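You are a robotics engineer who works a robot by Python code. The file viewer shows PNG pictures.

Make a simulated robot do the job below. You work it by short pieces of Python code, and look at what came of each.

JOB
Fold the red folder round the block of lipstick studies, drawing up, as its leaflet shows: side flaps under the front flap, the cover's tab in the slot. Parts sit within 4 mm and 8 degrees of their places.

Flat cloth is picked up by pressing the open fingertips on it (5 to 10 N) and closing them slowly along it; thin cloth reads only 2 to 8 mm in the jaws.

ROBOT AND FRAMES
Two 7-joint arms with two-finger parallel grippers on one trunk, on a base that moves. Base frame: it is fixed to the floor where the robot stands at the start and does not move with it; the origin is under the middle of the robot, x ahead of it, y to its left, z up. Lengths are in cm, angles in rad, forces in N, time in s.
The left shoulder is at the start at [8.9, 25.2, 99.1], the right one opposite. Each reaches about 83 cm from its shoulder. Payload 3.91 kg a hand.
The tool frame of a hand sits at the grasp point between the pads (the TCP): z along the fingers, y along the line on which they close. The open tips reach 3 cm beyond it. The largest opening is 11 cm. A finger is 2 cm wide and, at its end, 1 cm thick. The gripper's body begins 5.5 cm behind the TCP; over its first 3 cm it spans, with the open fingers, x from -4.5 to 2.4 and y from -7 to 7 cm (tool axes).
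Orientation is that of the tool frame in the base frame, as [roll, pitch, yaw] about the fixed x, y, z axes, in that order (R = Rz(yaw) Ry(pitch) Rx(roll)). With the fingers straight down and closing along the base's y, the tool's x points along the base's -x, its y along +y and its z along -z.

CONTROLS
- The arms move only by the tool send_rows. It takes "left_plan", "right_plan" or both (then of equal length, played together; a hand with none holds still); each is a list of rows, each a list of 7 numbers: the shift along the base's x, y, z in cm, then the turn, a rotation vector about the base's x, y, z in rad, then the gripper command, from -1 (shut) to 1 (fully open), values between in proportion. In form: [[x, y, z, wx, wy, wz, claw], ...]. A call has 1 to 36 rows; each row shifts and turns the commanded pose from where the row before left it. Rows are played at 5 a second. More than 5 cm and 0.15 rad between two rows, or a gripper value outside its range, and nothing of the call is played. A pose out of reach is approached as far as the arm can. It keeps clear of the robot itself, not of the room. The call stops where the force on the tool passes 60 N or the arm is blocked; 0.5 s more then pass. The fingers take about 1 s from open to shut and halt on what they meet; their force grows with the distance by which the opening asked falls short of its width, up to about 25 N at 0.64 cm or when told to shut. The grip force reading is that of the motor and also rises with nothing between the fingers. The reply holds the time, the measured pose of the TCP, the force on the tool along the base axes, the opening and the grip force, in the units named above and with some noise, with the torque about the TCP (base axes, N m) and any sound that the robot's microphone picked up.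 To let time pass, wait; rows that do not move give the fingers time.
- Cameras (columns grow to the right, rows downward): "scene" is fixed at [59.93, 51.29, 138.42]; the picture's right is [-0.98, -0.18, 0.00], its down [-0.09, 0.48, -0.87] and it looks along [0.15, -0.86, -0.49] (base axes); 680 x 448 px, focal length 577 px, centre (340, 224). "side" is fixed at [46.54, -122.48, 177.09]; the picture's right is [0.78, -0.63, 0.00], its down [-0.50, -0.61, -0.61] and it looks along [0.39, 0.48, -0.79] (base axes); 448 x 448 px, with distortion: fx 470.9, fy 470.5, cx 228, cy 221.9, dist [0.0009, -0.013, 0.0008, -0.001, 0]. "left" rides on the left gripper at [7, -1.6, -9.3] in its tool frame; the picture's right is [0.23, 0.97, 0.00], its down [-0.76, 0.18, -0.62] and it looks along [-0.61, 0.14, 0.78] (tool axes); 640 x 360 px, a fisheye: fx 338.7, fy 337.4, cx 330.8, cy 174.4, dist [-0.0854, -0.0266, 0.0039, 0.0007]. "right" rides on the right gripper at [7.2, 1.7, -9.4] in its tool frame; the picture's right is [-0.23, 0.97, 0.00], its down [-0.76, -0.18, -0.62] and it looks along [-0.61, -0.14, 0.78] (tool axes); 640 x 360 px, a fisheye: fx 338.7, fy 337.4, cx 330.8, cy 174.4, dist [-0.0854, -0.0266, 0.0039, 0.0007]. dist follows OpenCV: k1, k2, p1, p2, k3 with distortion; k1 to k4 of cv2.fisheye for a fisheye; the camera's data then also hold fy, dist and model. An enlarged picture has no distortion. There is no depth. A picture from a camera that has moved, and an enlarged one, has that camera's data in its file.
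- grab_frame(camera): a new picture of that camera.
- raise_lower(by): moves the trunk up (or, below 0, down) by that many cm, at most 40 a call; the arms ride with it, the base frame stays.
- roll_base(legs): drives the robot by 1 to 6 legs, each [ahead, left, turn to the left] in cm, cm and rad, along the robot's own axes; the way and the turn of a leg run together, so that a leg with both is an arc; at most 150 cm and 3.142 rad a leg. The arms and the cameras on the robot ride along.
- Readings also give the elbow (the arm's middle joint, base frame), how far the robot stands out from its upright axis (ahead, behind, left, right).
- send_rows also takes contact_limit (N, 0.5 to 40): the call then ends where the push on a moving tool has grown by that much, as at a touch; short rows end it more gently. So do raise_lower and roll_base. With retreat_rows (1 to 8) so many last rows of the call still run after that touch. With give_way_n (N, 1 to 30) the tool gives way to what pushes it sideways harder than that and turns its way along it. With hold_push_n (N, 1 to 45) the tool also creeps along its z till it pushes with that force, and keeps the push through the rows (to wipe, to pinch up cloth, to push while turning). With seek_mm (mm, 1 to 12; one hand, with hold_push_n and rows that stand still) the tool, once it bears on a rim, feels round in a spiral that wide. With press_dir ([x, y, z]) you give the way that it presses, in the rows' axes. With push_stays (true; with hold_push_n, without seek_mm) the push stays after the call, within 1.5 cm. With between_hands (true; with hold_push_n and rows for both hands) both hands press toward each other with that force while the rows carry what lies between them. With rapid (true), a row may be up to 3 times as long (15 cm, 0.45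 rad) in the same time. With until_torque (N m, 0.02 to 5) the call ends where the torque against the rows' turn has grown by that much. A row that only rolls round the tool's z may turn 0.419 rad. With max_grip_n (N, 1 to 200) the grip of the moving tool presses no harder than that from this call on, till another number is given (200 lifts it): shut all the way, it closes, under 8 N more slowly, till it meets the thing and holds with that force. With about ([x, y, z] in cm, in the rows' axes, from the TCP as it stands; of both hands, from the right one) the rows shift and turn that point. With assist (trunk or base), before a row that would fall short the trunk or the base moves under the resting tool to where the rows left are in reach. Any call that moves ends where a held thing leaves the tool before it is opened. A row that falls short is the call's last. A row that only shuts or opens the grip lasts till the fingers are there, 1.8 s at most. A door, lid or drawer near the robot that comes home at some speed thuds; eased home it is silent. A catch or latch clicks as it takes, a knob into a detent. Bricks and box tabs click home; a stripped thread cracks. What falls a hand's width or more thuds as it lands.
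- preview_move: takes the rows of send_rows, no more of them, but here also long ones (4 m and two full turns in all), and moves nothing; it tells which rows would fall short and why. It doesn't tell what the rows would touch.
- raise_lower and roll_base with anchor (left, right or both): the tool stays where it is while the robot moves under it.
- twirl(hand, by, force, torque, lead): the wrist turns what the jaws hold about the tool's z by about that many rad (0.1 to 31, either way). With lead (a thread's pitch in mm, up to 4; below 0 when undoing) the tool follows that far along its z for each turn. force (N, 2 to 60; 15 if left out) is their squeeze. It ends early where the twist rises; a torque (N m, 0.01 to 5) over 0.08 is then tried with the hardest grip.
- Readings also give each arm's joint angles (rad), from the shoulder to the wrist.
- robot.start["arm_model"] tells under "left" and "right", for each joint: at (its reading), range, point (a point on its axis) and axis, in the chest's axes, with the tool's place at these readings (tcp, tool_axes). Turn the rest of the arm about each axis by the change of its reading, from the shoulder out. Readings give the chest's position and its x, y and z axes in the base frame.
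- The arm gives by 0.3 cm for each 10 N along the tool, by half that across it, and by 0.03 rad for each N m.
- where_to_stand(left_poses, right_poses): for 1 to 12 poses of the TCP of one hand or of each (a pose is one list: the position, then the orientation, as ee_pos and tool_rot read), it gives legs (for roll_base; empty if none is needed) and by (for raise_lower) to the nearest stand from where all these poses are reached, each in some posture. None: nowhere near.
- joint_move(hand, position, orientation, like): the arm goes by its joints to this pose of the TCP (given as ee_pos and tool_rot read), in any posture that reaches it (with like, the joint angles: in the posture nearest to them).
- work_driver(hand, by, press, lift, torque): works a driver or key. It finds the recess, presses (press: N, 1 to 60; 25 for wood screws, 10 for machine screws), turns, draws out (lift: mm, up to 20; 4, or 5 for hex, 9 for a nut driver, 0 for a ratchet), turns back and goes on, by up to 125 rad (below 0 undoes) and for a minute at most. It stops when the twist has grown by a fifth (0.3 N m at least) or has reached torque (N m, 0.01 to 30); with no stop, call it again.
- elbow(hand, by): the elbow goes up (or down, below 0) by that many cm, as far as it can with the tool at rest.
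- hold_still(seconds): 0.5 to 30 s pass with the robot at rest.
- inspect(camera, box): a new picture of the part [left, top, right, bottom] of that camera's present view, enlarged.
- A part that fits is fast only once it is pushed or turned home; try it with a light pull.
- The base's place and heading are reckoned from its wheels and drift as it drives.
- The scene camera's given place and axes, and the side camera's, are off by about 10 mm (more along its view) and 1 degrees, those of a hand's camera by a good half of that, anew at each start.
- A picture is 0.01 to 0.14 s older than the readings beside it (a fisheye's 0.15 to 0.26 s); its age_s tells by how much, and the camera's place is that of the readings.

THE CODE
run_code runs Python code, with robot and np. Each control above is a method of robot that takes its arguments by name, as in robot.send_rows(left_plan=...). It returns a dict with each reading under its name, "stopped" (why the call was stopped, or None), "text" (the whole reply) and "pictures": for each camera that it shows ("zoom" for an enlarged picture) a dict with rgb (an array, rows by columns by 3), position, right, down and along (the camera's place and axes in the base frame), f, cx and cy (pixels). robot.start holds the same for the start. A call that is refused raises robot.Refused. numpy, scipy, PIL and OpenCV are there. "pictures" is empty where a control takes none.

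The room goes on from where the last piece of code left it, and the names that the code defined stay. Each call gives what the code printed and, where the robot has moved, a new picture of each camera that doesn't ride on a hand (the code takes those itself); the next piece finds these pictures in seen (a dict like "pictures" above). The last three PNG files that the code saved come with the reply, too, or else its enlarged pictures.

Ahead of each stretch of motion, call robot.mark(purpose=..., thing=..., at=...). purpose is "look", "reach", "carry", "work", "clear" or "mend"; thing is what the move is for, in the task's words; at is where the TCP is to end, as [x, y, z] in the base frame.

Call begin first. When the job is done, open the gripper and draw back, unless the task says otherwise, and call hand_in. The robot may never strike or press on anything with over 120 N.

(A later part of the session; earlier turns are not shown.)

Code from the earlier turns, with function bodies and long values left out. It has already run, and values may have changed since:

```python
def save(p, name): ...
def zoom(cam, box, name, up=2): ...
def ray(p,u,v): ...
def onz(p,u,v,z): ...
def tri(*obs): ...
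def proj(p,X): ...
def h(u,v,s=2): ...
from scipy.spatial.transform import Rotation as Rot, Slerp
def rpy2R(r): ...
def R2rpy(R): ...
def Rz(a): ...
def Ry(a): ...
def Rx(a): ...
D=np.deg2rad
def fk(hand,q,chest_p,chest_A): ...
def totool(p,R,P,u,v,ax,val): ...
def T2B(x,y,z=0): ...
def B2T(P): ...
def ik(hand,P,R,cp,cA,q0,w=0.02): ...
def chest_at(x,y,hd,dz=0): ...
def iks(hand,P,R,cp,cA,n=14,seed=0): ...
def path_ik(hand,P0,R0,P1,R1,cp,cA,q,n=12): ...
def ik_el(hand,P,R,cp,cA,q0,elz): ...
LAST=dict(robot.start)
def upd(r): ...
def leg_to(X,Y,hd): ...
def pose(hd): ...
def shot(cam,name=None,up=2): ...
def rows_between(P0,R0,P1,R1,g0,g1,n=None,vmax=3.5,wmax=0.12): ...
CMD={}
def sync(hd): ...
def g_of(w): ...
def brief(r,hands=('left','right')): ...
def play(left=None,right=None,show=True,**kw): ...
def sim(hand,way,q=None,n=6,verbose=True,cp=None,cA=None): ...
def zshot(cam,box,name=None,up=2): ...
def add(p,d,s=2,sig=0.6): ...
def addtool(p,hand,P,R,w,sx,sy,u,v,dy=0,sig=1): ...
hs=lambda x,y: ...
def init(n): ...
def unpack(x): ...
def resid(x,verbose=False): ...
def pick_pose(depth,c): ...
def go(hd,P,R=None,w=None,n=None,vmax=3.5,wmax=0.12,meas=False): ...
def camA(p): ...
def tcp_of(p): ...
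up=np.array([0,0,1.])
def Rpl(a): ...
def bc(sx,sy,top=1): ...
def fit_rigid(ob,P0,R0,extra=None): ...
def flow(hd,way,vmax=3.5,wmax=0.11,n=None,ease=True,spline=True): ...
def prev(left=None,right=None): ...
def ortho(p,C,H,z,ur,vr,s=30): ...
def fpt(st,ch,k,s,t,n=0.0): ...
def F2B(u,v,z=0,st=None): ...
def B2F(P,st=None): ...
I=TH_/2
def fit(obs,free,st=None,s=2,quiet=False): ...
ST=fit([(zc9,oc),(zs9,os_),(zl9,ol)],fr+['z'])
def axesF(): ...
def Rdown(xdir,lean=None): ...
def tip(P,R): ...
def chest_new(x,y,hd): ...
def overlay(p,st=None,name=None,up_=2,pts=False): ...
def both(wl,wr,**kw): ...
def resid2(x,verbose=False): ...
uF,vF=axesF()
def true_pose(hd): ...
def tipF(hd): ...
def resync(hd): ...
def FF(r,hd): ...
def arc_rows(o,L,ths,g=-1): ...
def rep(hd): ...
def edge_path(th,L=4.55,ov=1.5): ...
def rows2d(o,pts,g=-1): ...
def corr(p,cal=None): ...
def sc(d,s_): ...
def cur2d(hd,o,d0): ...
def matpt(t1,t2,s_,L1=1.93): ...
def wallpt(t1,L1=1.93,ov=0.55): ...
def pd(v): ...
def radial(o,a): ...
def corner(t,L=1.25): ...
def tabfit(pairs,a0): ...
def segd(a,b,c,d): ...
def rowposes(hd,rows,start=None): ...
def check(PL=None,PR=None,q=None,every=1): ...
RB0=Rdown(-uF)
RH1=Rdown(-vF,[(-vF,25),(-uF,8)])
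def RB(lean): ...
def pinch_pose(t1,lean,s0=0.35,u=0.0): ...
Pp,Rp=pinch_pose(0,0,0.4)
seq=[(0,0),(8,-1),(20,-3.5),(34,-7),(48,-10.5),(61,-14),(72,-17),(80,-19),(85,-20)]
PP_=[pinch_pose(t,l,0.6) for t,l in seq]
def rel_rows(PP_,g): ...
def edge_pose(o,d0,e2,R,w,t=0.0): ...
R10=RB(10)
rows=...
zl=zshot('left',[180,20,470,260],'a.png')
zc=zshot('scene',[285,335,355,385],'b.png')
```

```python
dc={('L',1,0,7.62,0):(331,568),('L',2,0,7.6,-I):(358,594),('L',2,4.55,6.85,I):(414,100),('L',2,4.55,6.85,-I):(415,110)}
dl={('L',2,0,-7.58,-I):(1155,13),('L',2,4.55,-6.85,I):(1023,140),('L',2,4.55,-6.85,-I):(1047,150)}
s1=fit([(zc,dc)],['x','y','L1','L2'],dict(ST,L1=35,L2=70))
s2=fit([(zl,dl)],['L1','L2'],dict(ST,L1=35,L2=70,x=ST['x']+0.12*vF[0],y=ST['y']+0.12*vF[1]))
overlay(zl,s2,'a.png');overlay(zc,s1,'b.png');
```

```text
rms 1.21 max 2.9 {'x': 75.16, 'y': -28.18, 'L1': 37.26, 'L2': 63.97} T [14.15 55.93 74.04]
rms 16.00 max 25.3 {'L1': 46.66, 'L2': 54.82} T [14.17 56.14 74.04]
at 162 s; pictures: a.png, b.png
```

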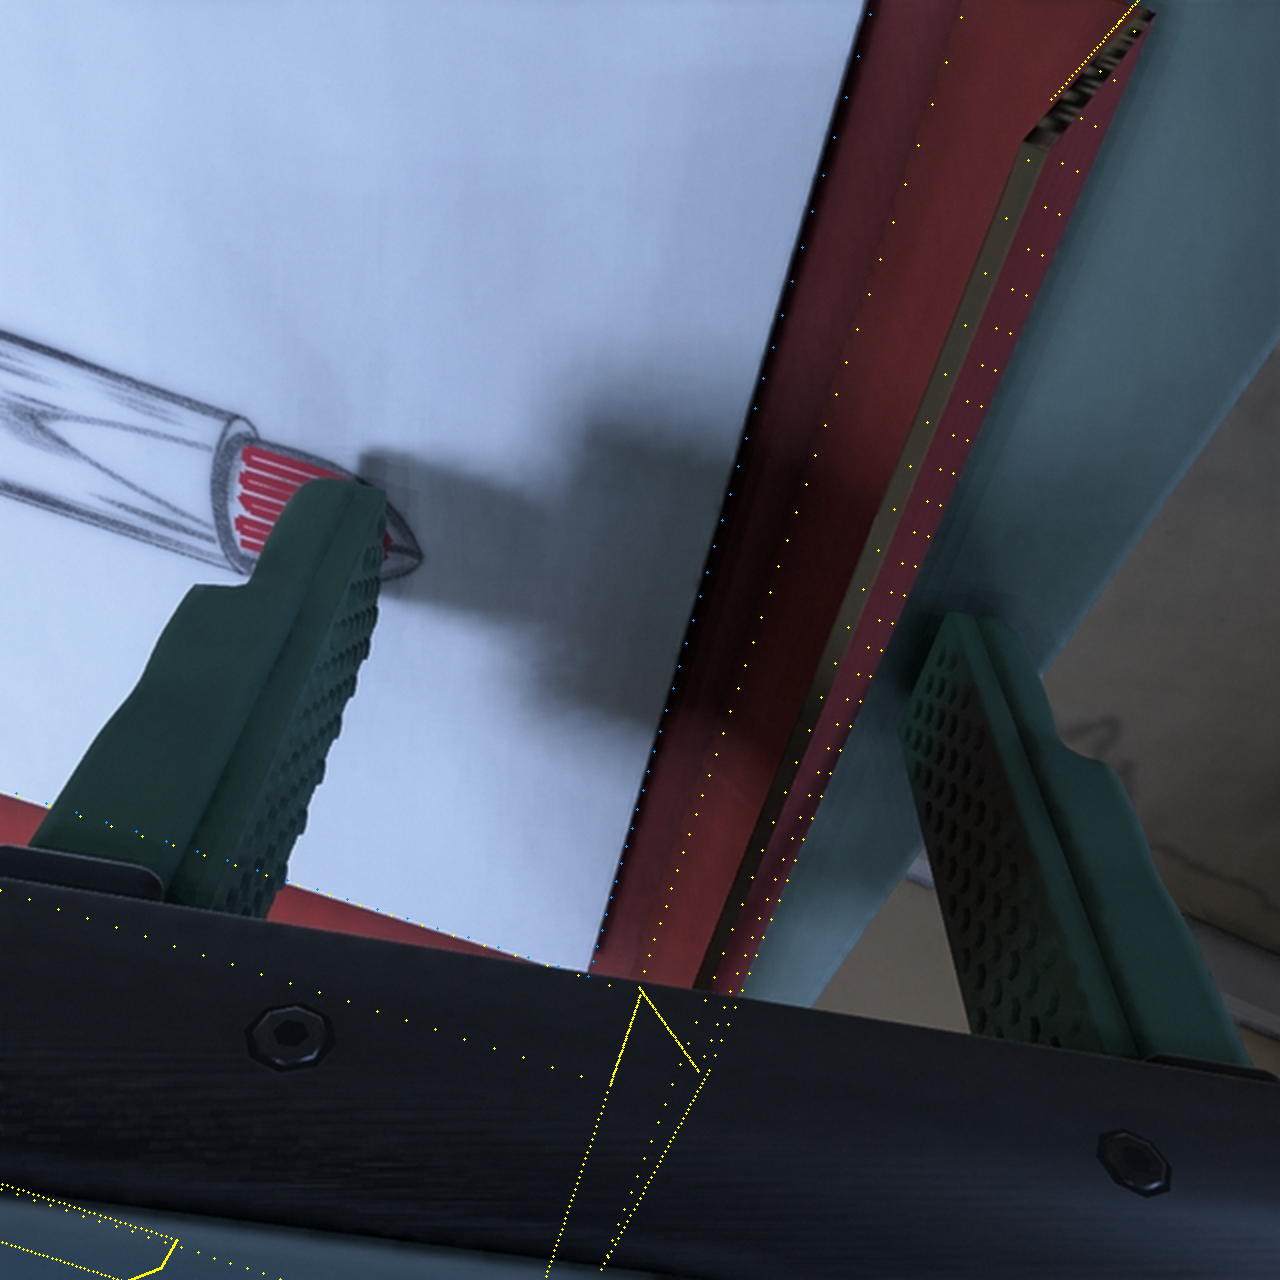

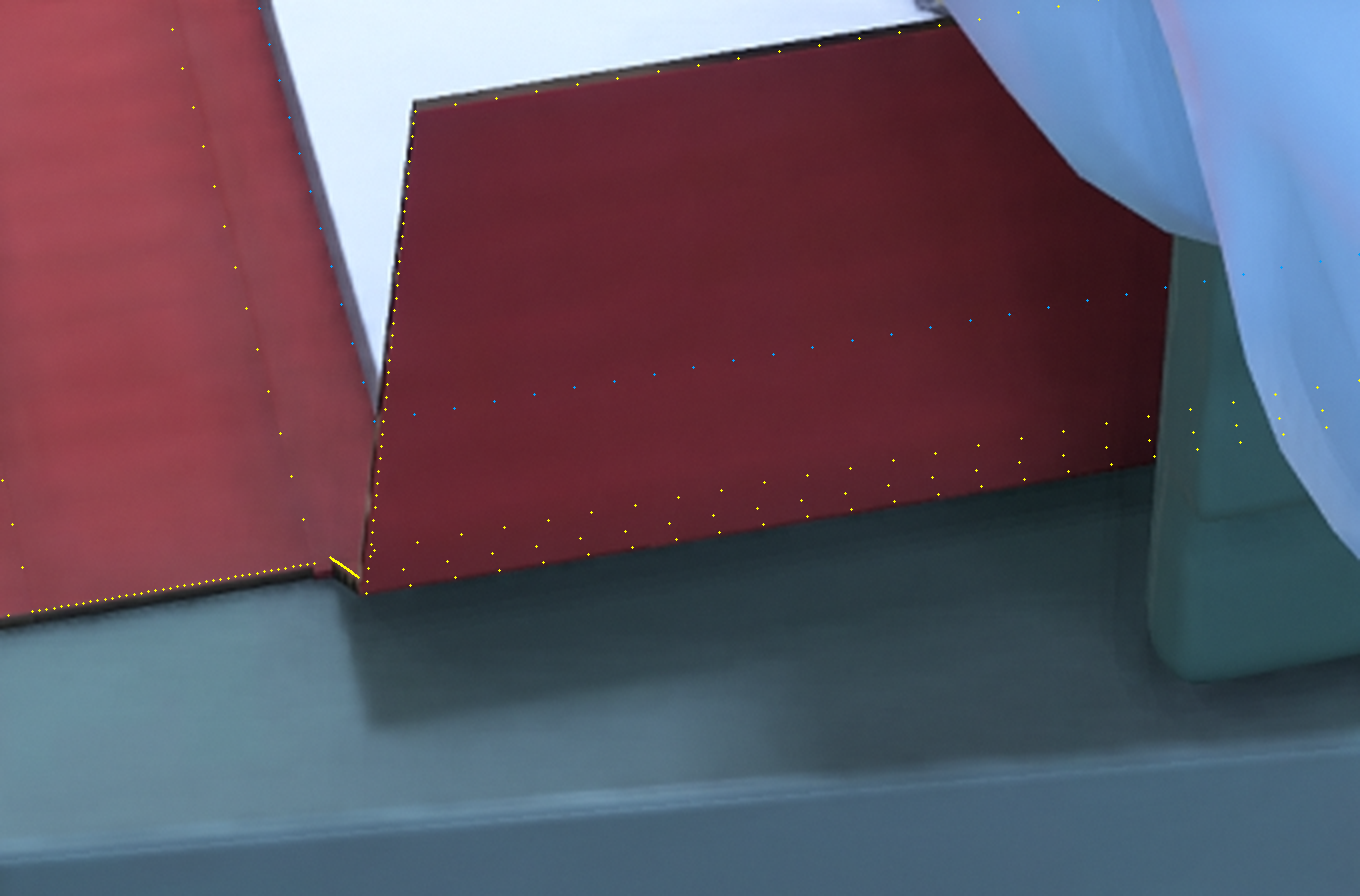

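```python
ST['L1'],ST['L2']=37,64
def wall_edge(t,ov,lean=10,L1=1.93):
    a=D(t)
    if t<=90-lean: return np.array([L1*np.cos(a)+0.1,L1*np.sin(a)])-ov*np.array([np.sin(D(lean)),np.cos(D(lean))])
    s_=L1-ov; return np.array([s_*np.cos(a)+I*np.sin(a),s_*np.sin(a)-I*np.cos(a)])
def edge_now(hd,o,d0):
    P,R=true_pose(hd); P2,R2=pose(hd); P=(P+P2)/2; y=R[:,1]*np.sign(R[:,1]@o)
    E=P+3*R[:,2]+y*LAST[hd+'_gripper_width']/2-F2B(0,0,0); return np.array([E@o-d0,E[2]])
c0=edge_now('left',vF,11.08); print(c0)
pts=[c0]+[wall_edge(t,ov) for t,ov in[(37,0.72),(50,0.66),(64,0.58),(79,0.52),(94,0.5),(108,0.5),(119,0.5),(127,0.5),(131,0.5)]]
print(np.array(pts))
g7=g_of(7)
r=play(left=rows2d(vF,pts,g7),contact_limit=9)
rep('left'); print(edge_now('left',vF,11.08))
zl=zshot('left',[180,0,470,260],'a.png')
zc=zshot('scene',[285,335,355,385],'b.png')
```

```text
[2.2  0.35]
[[ 2.2   0.35]
 [ 1.52  0.45]
 [ 1.23  0.83]
 [ 0.85  1.16]
 [ 0.38  1.38]
 [-0.    1.43]
 [-0.35  1.39]
 [-0.61  1.3 ]
 [-0.78  1.2 ]
 [-0.87  1.14]]
t 164.1 stopped=None
 left P[ 72.01 -21.49  78.99] T[13.09 63.25 78.99] rpy[-2.957, -0.006, -2.712] F[-0.7, 2.3, 2.4] tq[0.15, 0.08, -0.01] w7.05 gf1.5
    q[ 1.92  0.55 -1.67  2.18  1.28 -1.32  1.76] elbowT[ 11.28  97.61 100.37] 
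left joints allow a turn about the tool's z of: [4.887, -1.571] chest [43.77, -36.94, 108.04]
left F [-0.83  2.79  2.7 ] tq [ 0.19  0.03 -0.06] tip [-0.02  6.91  2.  ] rep [-0.2   6.75  1.99] | other F [-0.87 -2.68 17.2 ]
[-0.78  1.35]
at 165 s; pictures: scene, side, a.png, b.png
```

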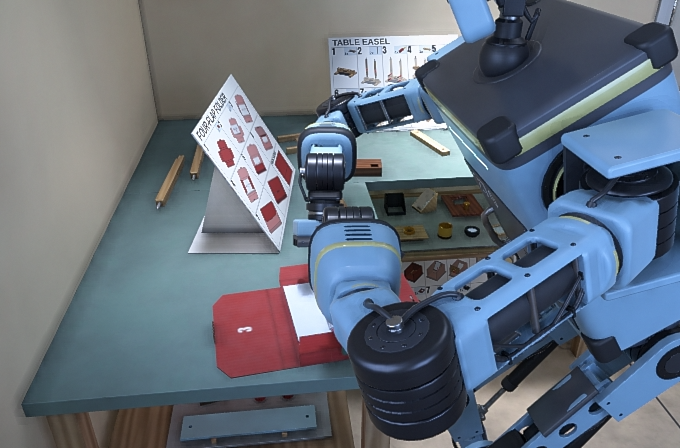

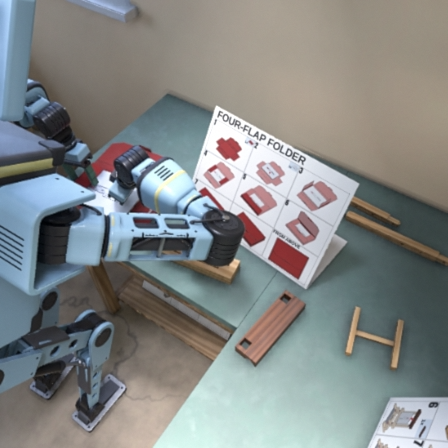

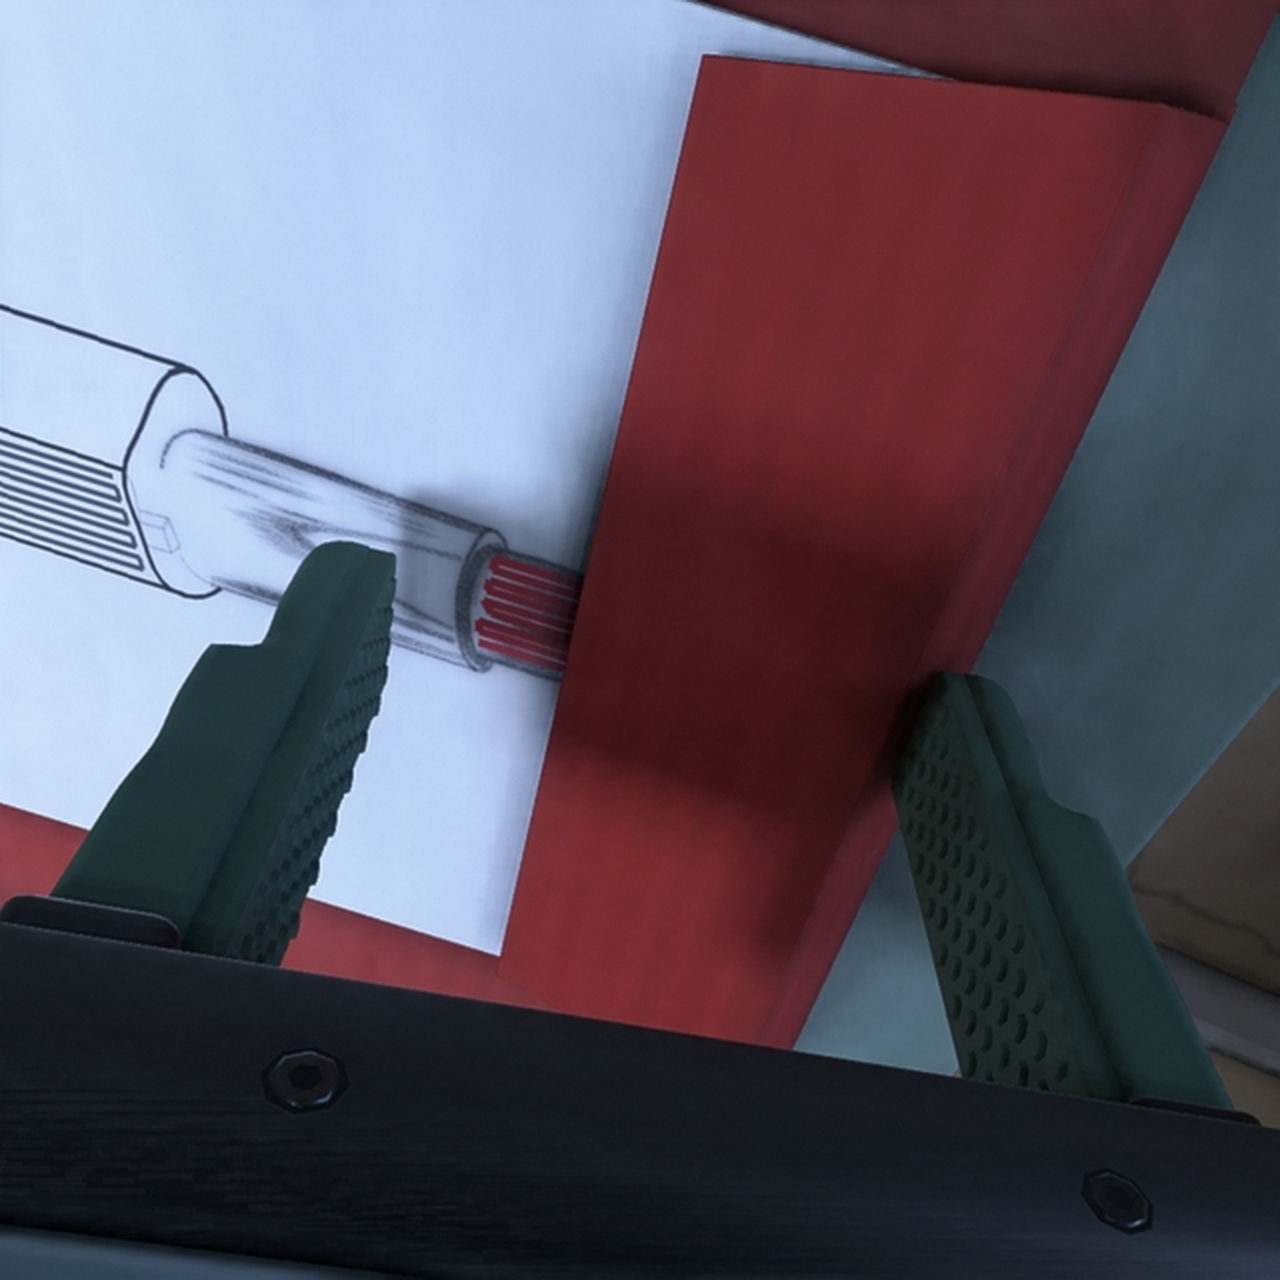

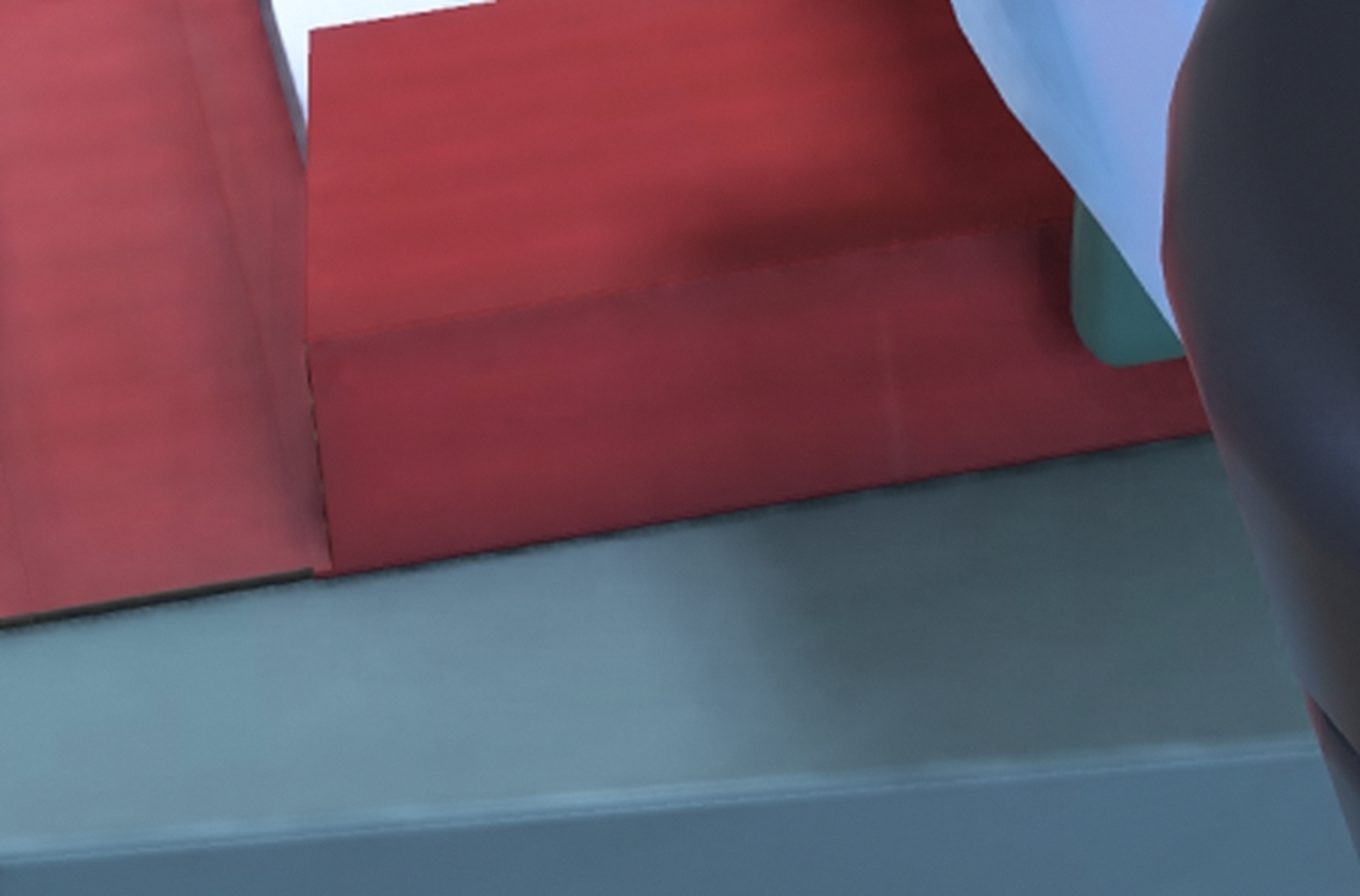

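```python
dc={('L',1,0,7.62,-I):(331,574),('L',2,0,7.6,-I):(308,342),('L',2,4.55,6.85,-I):(309,31)}
dl={('L',1,0,-7.62,-I):(1229,122),('L',2,0,-7.58,-I):(1160,102),('L',2,4.55,-6.85,-I):(702,56),('L',2,4.55,6.85,-I):(497,975)}
s1=fit([(zc,dc)],['x','y','L1','L2'],dict(ST,L1=125,L2=60))
s2=fit([(zl,dl)],['x','y','h','L1','L2'],dict(ST,L1=125,L2=60))
r=play(left=rows2d(vF,[np.zeros(2),np.array([-0.12,-0.1]),np.array([-0.24,-0.21]),np.array([-0.34,-0.31])],g7),contact_limit=4)
rep('left'); print(edge_now('left',vF,11.08))
zc=zshot('scene',[285,330,355,380],'b.png')
```

```text
rms 1.89 max 4.2 {'x': 75.15, 'y': -28.16, 'L1': 118.58, 'L2': 65.9} T [14.14 55.96 74.04]
rms 1.32 max 2.8 {'x': 75.27, 'y': -28.0, 'h': 23.74, 'L1': 119.56, 'L2': 66.63} T [14.3  56.07 74.04]
t 165.9 stopped=stopped in row 3 (left hand): the force on the tool changed by as much as was asked; the commanded pose now lies on the row's line, as far along as the tool got
 left P[ 72.11 -21.37  78.9 ] T[13.22 63.33 78.9 ] rpy[-2.957, -0.004, -2.712] F[0.3, 2.2, 2.6] tq[0.15, 0.07, -0.02] w7.06 gf1.0
    q[ 1.91  0.54 -1.67  2.17  1.27 -1.32  1.76] elbowT[ 11.57  97.77 100.02] 
left joints allow a turn about the tool's z of: [4.887, -1.571]
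stopped in row 3 (left hand): the force on the tool changed by as much as was asked; the commanded pose now lies on the row's line, as far along as the tool got chest [43.78, -36.93, 108.03]
left F [1.13 2.02 1.3 ] tq [ 0.13 -0.02 -0.06] tip [-0.03  6.87  1.98] rep [-0.06  6.81  1.91] | other F [-0.7  -2.54 17.9 ]
[-0.77  1.29]
at 166 s; pictures: scene, side, b.png
```

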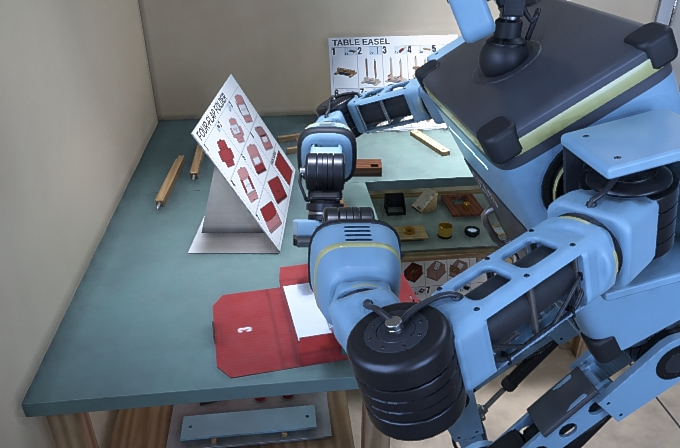

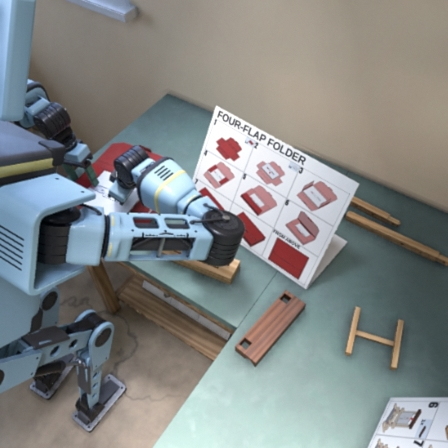

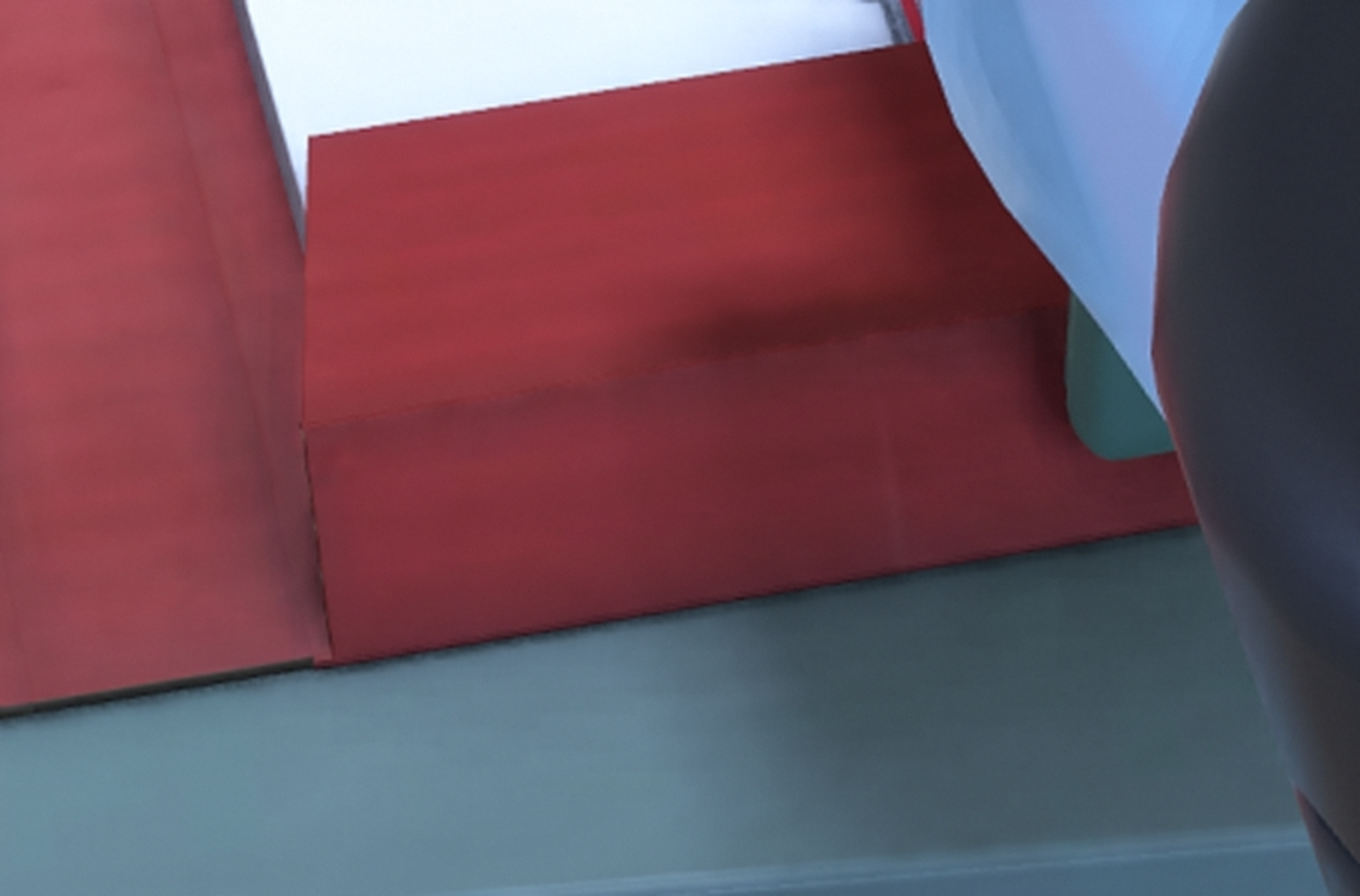

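```python
def RBr(lean): return Rdown(-uF,[(-vF,lean)])
def pinch_poseR(t1,lean,s0=0.5,u=-1.0):
    R=RBr(lean); hg=F2B(u,-(11+1.93*np.cos(D(t1))),1.93*np.sin(D(t1)))
    return (hg-R[:,2]*(s0+3),R)
RH2=Rdown(-uF,[(uF,26),(vF,16)])
resync('left'); resync('right'); CMD['right'][0]=CMD['right'][0]-up*0.85
wl=[(edge_pose(vF,11.08,(0.2,1.75),R10,7),R10,7),(edge_pose(vF,11.08,(1.5,2.3),R10,7),R10,7),(edge_pose(vF,11.08,(1.6,5.6),R10,7),R10,7),(tip(F2B(1.2,6.5,7.3),Rdown(-uF,[(uF,13),(vF,14)])),Rdown(-uF,[(uF,13),(vF,14)]),3),(tip(F2B(2.3,3.6,5),RH2),RH2,0),(tip(F2B(2.5,3.2,2.0),RH2),RH2,0)]
rl=flow('left',wl,vmax=1.8); print(len(rl))
q_=check(rowposes('left',rl),None,every=2)
wr=[(tip(F2B(0,-7.5,3.2),RH1),None),(tip(F2B(-0.5,-14,4),Rdown(-uF-vF,[(-vF,10)])),Rdown(-uF-vF,[(-vF,10)])),(tip(F2B(-1,-19.1,2.5),RB0),RB0),(tip(F2B(-1,-19.2,0.6),RB0),RB0)]
rr=flow('right',wr); print(len(rr))
q_=check([rowposes('left',rl)[-1]],rowposes('right',rr),q=q_,every=3)
PR=[(tip(F2B(-1,-14,4.4),RB0),RB0),(tip(F2B(-1,-11,2.3),RB0),RB0),pinch_poseR(0,0),pinch_poseR(60,-12),pinch_poseR(85,-20),(tip(F2B(-1,-9.9,1.0),RBr(10)),RBr(10)),(tip(F2B(-1,-6.7,1.9),RBr(10)),RBr(10))]
q2=check([rowposes('left',rl)[-1]],PR,q=q_); print(q2)
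```

```text
12
0 wrists 26.9 forearms 26.9 bodies 18.8 L fore-R hand 25.3 R fore-L hand 25.8 {'left': (np.float64(0.0), np.float64(0.33)), 'right': (0, 9)} elbL [ 11.  98. 101.] elbR [ 7. 10. 95.] wrR [14. 41. 95.]
2 wrists 28.7 forearms 28.7 bodies 20.7 L fore-R hand 27.5 R fore-L hand 27.2 {'left': (np.float64(0.0), np.float64(0.28)), 'right': (0, 9)} elbL [ 10. 100. 102.] elbR [ 7. 10. 95.] wrR [14. 41. 95.]
4 wrists 29.5 forearms 29.5 bodies 21.2 L fore-R hand 28.8 R fore-L hand 26.7 {'left': (np.float64(0.0), np.float64(0.31)), 'right': (0, 9)} elbL [ 10. 100. 103.] elbR [ 7. 10. 95.] wrR [14. 41. 95.]
6 wrists 29.1 forearms 29.1 bodies 19.6 L fore-R hand 28.4 R fore-L hand 24.9 {'left': (np.float64(0.0), np.float64(0.52)), 'right': (0, 9)} elbL [ 11.  98. 102.] elbR [ 7. 10. 95.] wrR [14. 41. 95.]
8 wrists 28.4 forearms 28.4 bodies 17.6 L fore-R hand 26.9 R fore-L hand 24.2 {'left': (np.float64(0.0), np.float64(0.61)), 'right': (0, 9)} elbL [12. 95. 99.] elbR [ 7. 10. 95.] wrR [14. 41. 95.]
10 wrists 28.1 forearms 28.1 bodies 16.9 L fore-R hand 25.7 R fore-L hand 25.0 {'left': (np.float64(0.0), np.float64(0.63)), 'right': (0, 9)} elbL [12. 94. 98.] elbR [ 7. 10. 95.] wrR [14. 41. 95.]
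11 wrists 28.1 forearms 28.1 bodies 16.9 L fore-R hand 25.4 R fore-L hand 25.2 {'left': (np.float64(0.0), np.float64(0.63)), 'right': (0, 9)} elbL [12. 94. 98.] elbR [ 7. 10. 95.] wrR [14. 41. 95.]
19
0 wrists 28.7 forearms 28.7 bodies 17.5 L fore-R hand 25.7 R fore-L hand 26.0 {'left': (np.float64(0.0), np.float64(0.63)), 'right': (np.float64(0.0), np.float64(0.25))} elbL [12. 94. 98.] elbR [ 6. 10. 95.] wrR [14. 40. 96.]
3 wrists 30.2 forearms 30.2 bodies 20.0 L fore-R hand 26.9 R fore-L hand 28.4 {'left': (np.float64(0.0), np.float64(0.63)), 'right': (np.float64(0.0), np.float64(0.22))} elbL [12. 94. 98.] elbR [ 6.  8. 97.] wrR [14. 38. 98.]
6 wrists 30.0 forearms 30.0 bodies 21.2 L fore-R hand 27.7 R fore-L hand 28.7 {'left': (np.float64(0.0), np.float64(0.63)), 'right': (np.float64(0.0), np.float64(0.23))} elbL [12. 94. 98.] elbR [ 6.  9. 97.] wrR [15. 38. 99.]
9 wrists 29.7 forearms 29.7 bodies 22.3 L fore-R hand 28.3 R fore-L hand 28.6 {'left': (np.float64(0.0), np.float64(0.63)), 'right': (np.float64(0.0), np.float64(0.27))} elbL [12. 94. 98.] elbR [ 7.  9. 98.] wrR [ 16.  38. 100.]
12 wrists 30.7 forearms 30.7 bodies 24.0 L fore-R hand 29.7 R fore-L hand 29.5 {'left': (np.float64(0.0), np.float64(0.63)), 'right': (np.float64(0.0), np.float64(0.25))} elbL [12. 94. 98.] elbR [ 6.  8. 98.] wrR [ 15.  37. 100.]
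15 wrists 31.1 forearms 31.1 bodies 25.4 L fore-R hand 30.7 R fore-L hand 29.8 {'left': (np.float64(0.0), np.float64(0.63)), 'right': (np.float64(0.0), np.float64(0.25))} elbL [12. 94. 98.] elbR [ 5.  8. 98.] wrR [15. 37. 99.]
18 wrists 30.8 forearms 30.8 bodies 25.7 L fore-R hand 30.8 R fore-L hand 28.7 {'left': (np.float64(0.0), np.float64(0.63)), 'right': (np.float64(0.0), np.float64(0.28))} elbL [12. 94. 98.] elbR [ 5.  8. 97.] wrR [16. 37. 97.]
0 wrists 26.7 forearms 26.7 bodies 21.1 L fore-R hand 26.2 R fore-L hand 25.9 {'left': (np.float64(0.0), np.float64(0.63)), 'right': (np.float64(0.0), np.float64(0.27))} elbL [12. 94. 98.] elbR [ 9. 12. 97.] wrR [ 15.  42. 100.]
1 wrists 23.9 forearms 23.9 bodies 18.1 L fore-R hand 23.6 R fore-L hand 22.6 {'left': (np.float64(0.0), np.float64(0.63)), 'right': (np.float64(0.0), np.float64(0.31))} elbL [12. 94. 98.] elbR [10. 15. 95.] wrR [15. 45. 98.]
2 wrists 25.3 forearms 25.3 bodies 19.8 L fore-R hand 25.3 R fore-L hand 23.3 {'left': (np.float64(0.0), np.float64(0.63)), 'right': (np.float64(0.0), np.float64(0.31))} elbL [12. 94. 98.] elbR [ 9. 13. 95.] wrR [15. 43. 97.]
3 wrists 20.8 forearms 20.8 bodies 17.0 L fore-R hand 20.8 R fore-L hand 19.5 {'left': (np.float64(0.0), np.float64(0.63)), 'right': (np.float64(0.0), np.float64(0.13))} elbL [12. 94. 98.] elbR [12. 18. 96.] wrR [14. 49. 98.]
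4 wrists 18.0 forearms 18.0 bodies 14.9 L fore-R hand 18.0 R fore-L hand 16.6 {'left': (np.float64(0.0), np.float64(0.63)), 'right': (np.float64(0.0), np.float64(0.03))} elbL [12. 94. 98.] elbR [14. 22. 96.] wrR [14. 52. 97.]
5 wrists 26.0 forearms 26.0 bodies 18.5 L fore-R hand 25.4 R fore-L hand 24.1 {'left': (np.float64(0.0), np.float64(0.63)), 'right': (np.float64(0.0), np.float64(0.3))} elbL [12. 94. 98.] elbR [ 8. 12. 95.] wrR [15. 42. 97.]
6 wrists 23.4 forearms 23.4 bodies 15.6 L fore-R hand 22.7 R fore-L hand 21.9 {'left': (np.float64(0.0), np.float64(0.63)), 'right': (np.float64(0.0), np.float64(0.32))} elbL [12. 94. 98.] elbR [10. 15. 94.] wrR [15. 45. 98.]
{'left': array([ 1.82,  0.43, -1.53,  1.69,  1.8 , -1.37,  1.22]), 'right': array([ 1.64,  0.63, -1.37,  2.19,  1.23, -1.54,  1.4 ])}
at 166 s; pictures: none, as the robot has not moved
```

```python
robot.mark(purpose='clear',thing='left side flap of the folder',at=pd(wl[2][0]))
r=play(left=flow('left',wl[:3],vmax=1.6),show=False)
zc=zshot('scene',[285,325,355,380],'b.png')
wl2=wl[3:]; wl2[-2]=(tip(F2B(2.4,3.9,5),RH2),RH2,0); wl2[-1]=(tip(F2B(2.6,3.6,2.0),RH2),RH2,0)
pl=both(wl2,wr)
robot.mark(purpose='reach',thing='right side flap of the folder',at=pd(wr[-1][0]))
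r=play(**pl)
rep('right'); print(tipF('left'))
zr=zshot('right',[110,0,530,260],None); overlay(zr,dict(ST,L1=70,L2=68),'a.png')
zc2=zshot('scene',[285,325,355,380],'c.png')
```

```text
t 172.1 stopped=None
 left P[ 77.05 -22.53  78.39] T[17.61 60.78 78.39] rpy[-2.827, -0.439, -2.856] F[-0.4, 0.8, -0.1] tq[0.01, 0.0, 0.04] w0.00 gf17.6
    q[ 1.81  0.44 -1.53  1.69  1.8  -1.38  1.22] elbowT[11.96 94.3  97.28]
 right P[ 82.29 -46.04  77.5 ] T[15.74 36.76 77.5 ] rpy[3.14, -0.006, -2.719] F[-0.5, -0.4, -0.6] tq[0.0, -0.01, 0.03] w0.01 gf19.7
    q[ 1.63  0.91 -1.37  2.23  1.23 -1.6   1.19] elbowT[ 5.23  8.1  96.65] 
left joints allow a turn about the tool's z of: [4.189, -2.443]
right joints allow a turn about the tool's z of: [1.92, -4.189] chest [43.94, -37.02, 108.02]
right F [-0.4  -0.15  0.4 ] tq [ 0.02  0.02 -0.01] tip [ -0.93 -19.16   0.42] rep [ -0.9  -19.29   0.49] | other F [-1.04  1.34 -0.2 ]
[2.62 3.58 1.69]
at 173 s; pictures: scene, side, b.png, a.png, c.png
```

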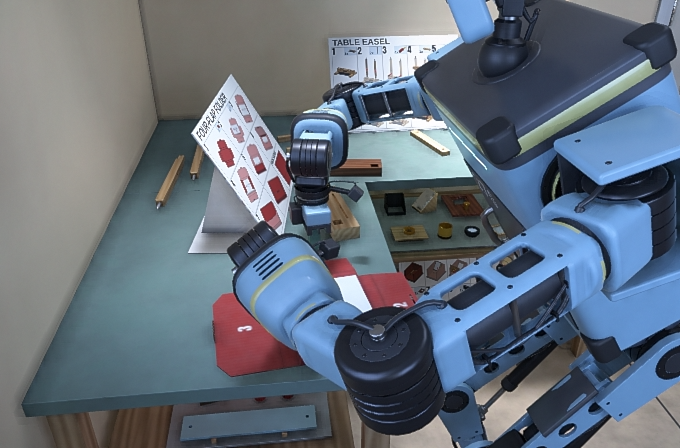

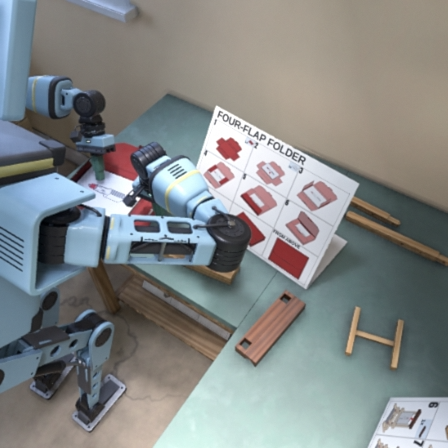

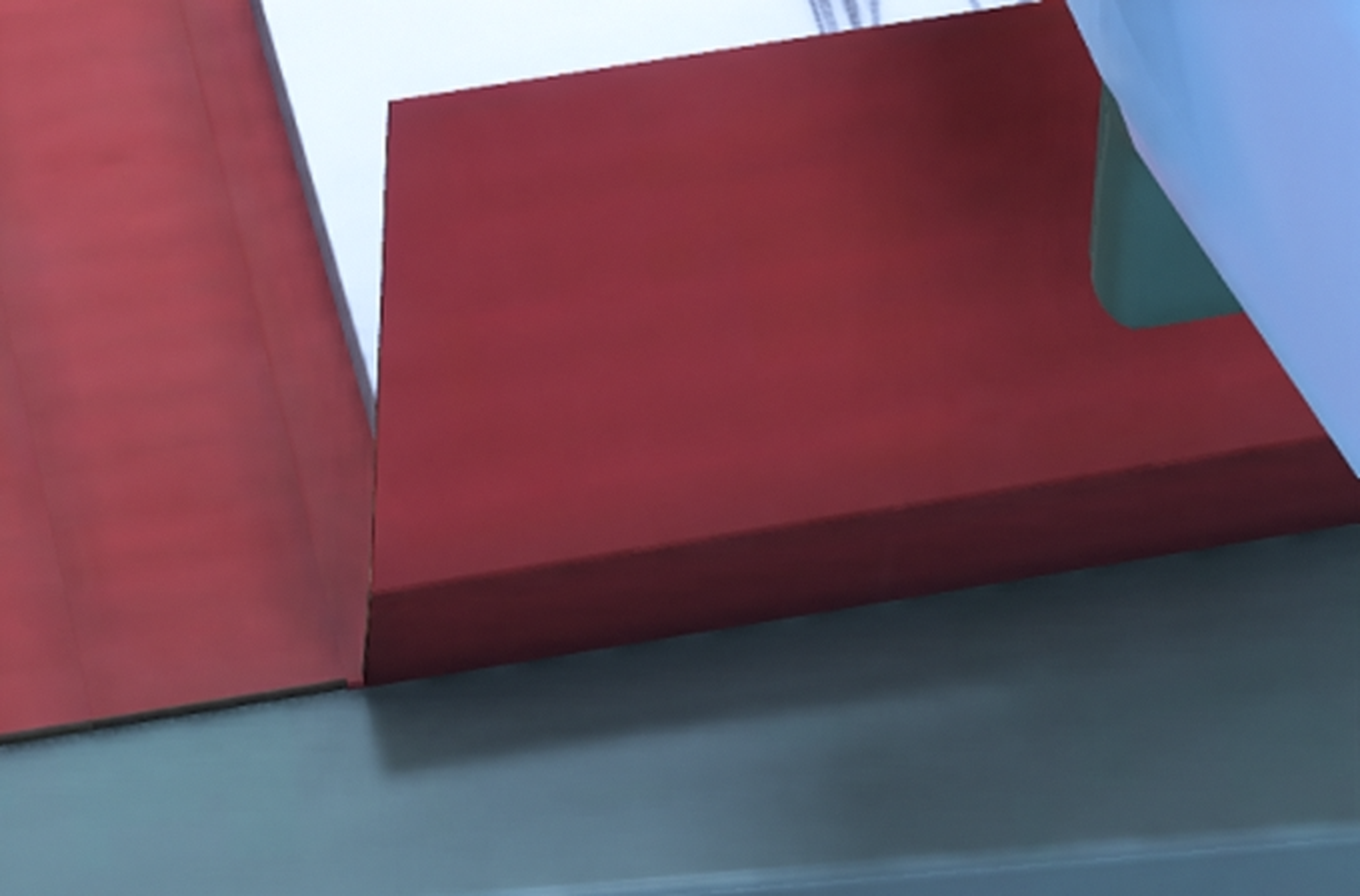

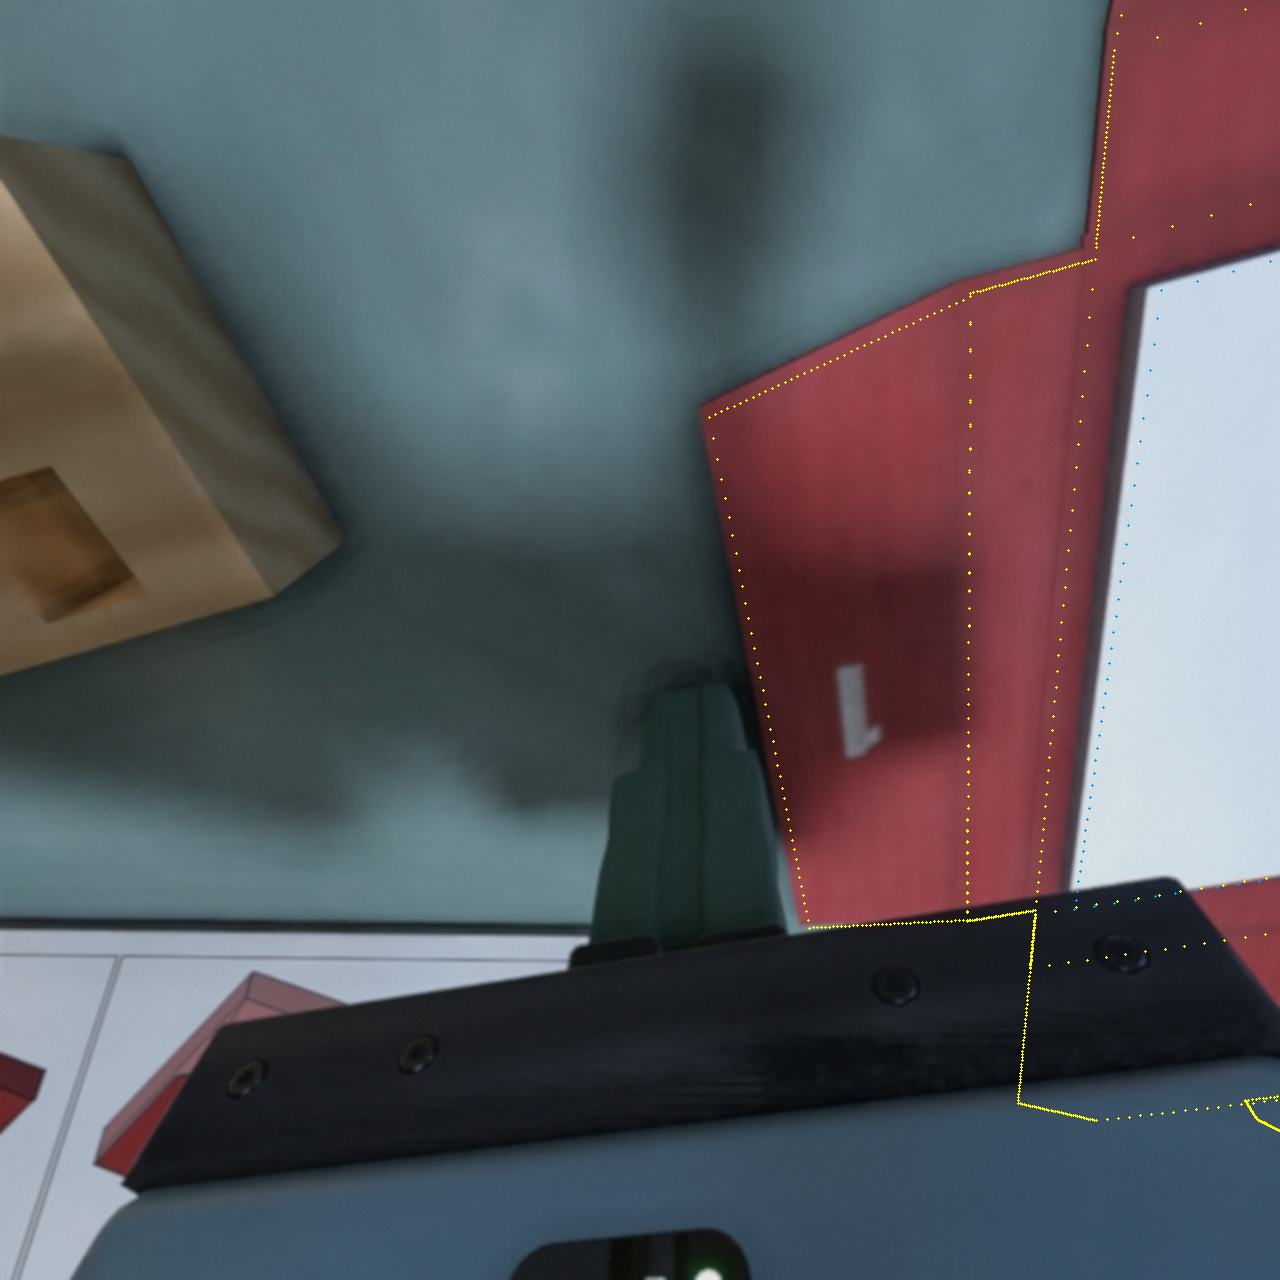

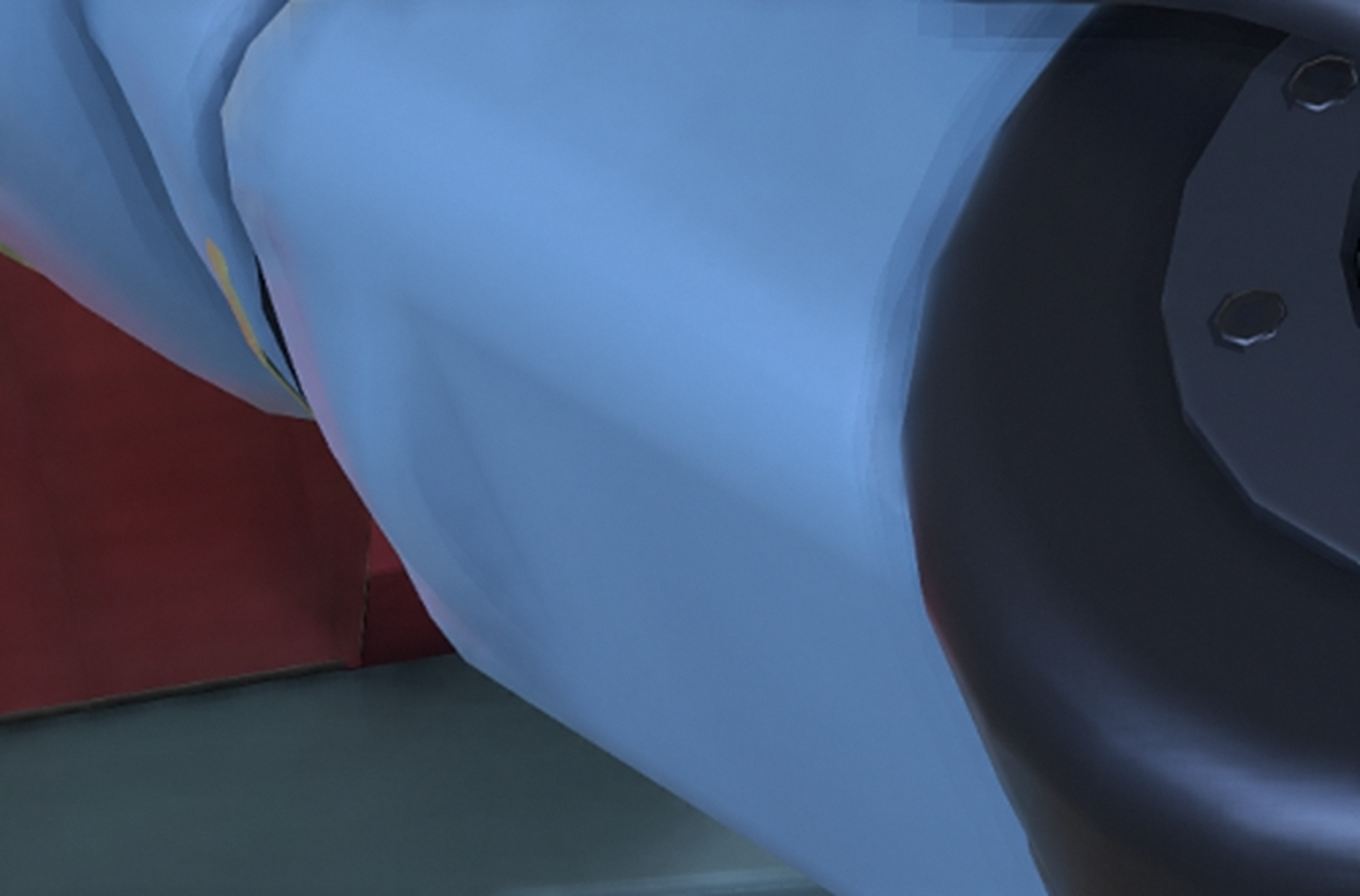

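```python
dc={('L',1,0,7.62,-I):(364,686),('L',2,0,7.6,-I):(371,595),('L',2,4.55,6.85,-I):(389,101)}
s1=fit([(zc,dc)],['x','y','L1','L2'],dict(ST,L1=70,L2=65))
ST['L1'],ST['L2']=s1['L1'],s1['L2']
dr={('R',2,4.55,-6.85,I):(699,409),('R',2,4.55,6.85,I):(803,928),('R',1,0,-7.62,I):(1083,246),('R',2,0,-7.6,I):(957,284)}
s2=fit([(zr,dr)],['x','y','h'])
print(B2F([s2['x'],s2['y'],s2['z']]))
zl=zshot('left',[110,0,530,260],None); overlay(zl,s2,'a.png')
zr2=zshot('right',[400,0,640,240],None); overlay(zr2,s2,'b.png');
zc3=zshot('scene',[200,240,450,400],None); overlay(zc3,s2,'c.png');
```

```text
rms 0.58 max 1.1 {'x': 75.19, 'y': -28.2, 'L1': 66.3, 'L2': 57.58} T [14.17 55.9  74.04]
rms 0.86 max 1.8 {'x': 75.02, 'y': -28.33, 'h': 24.41} T [13.97 55.83 74.04]
[-0.24 -0.17  0.  ]
at 173 s; pictures: a.png, b.png, c.png
```

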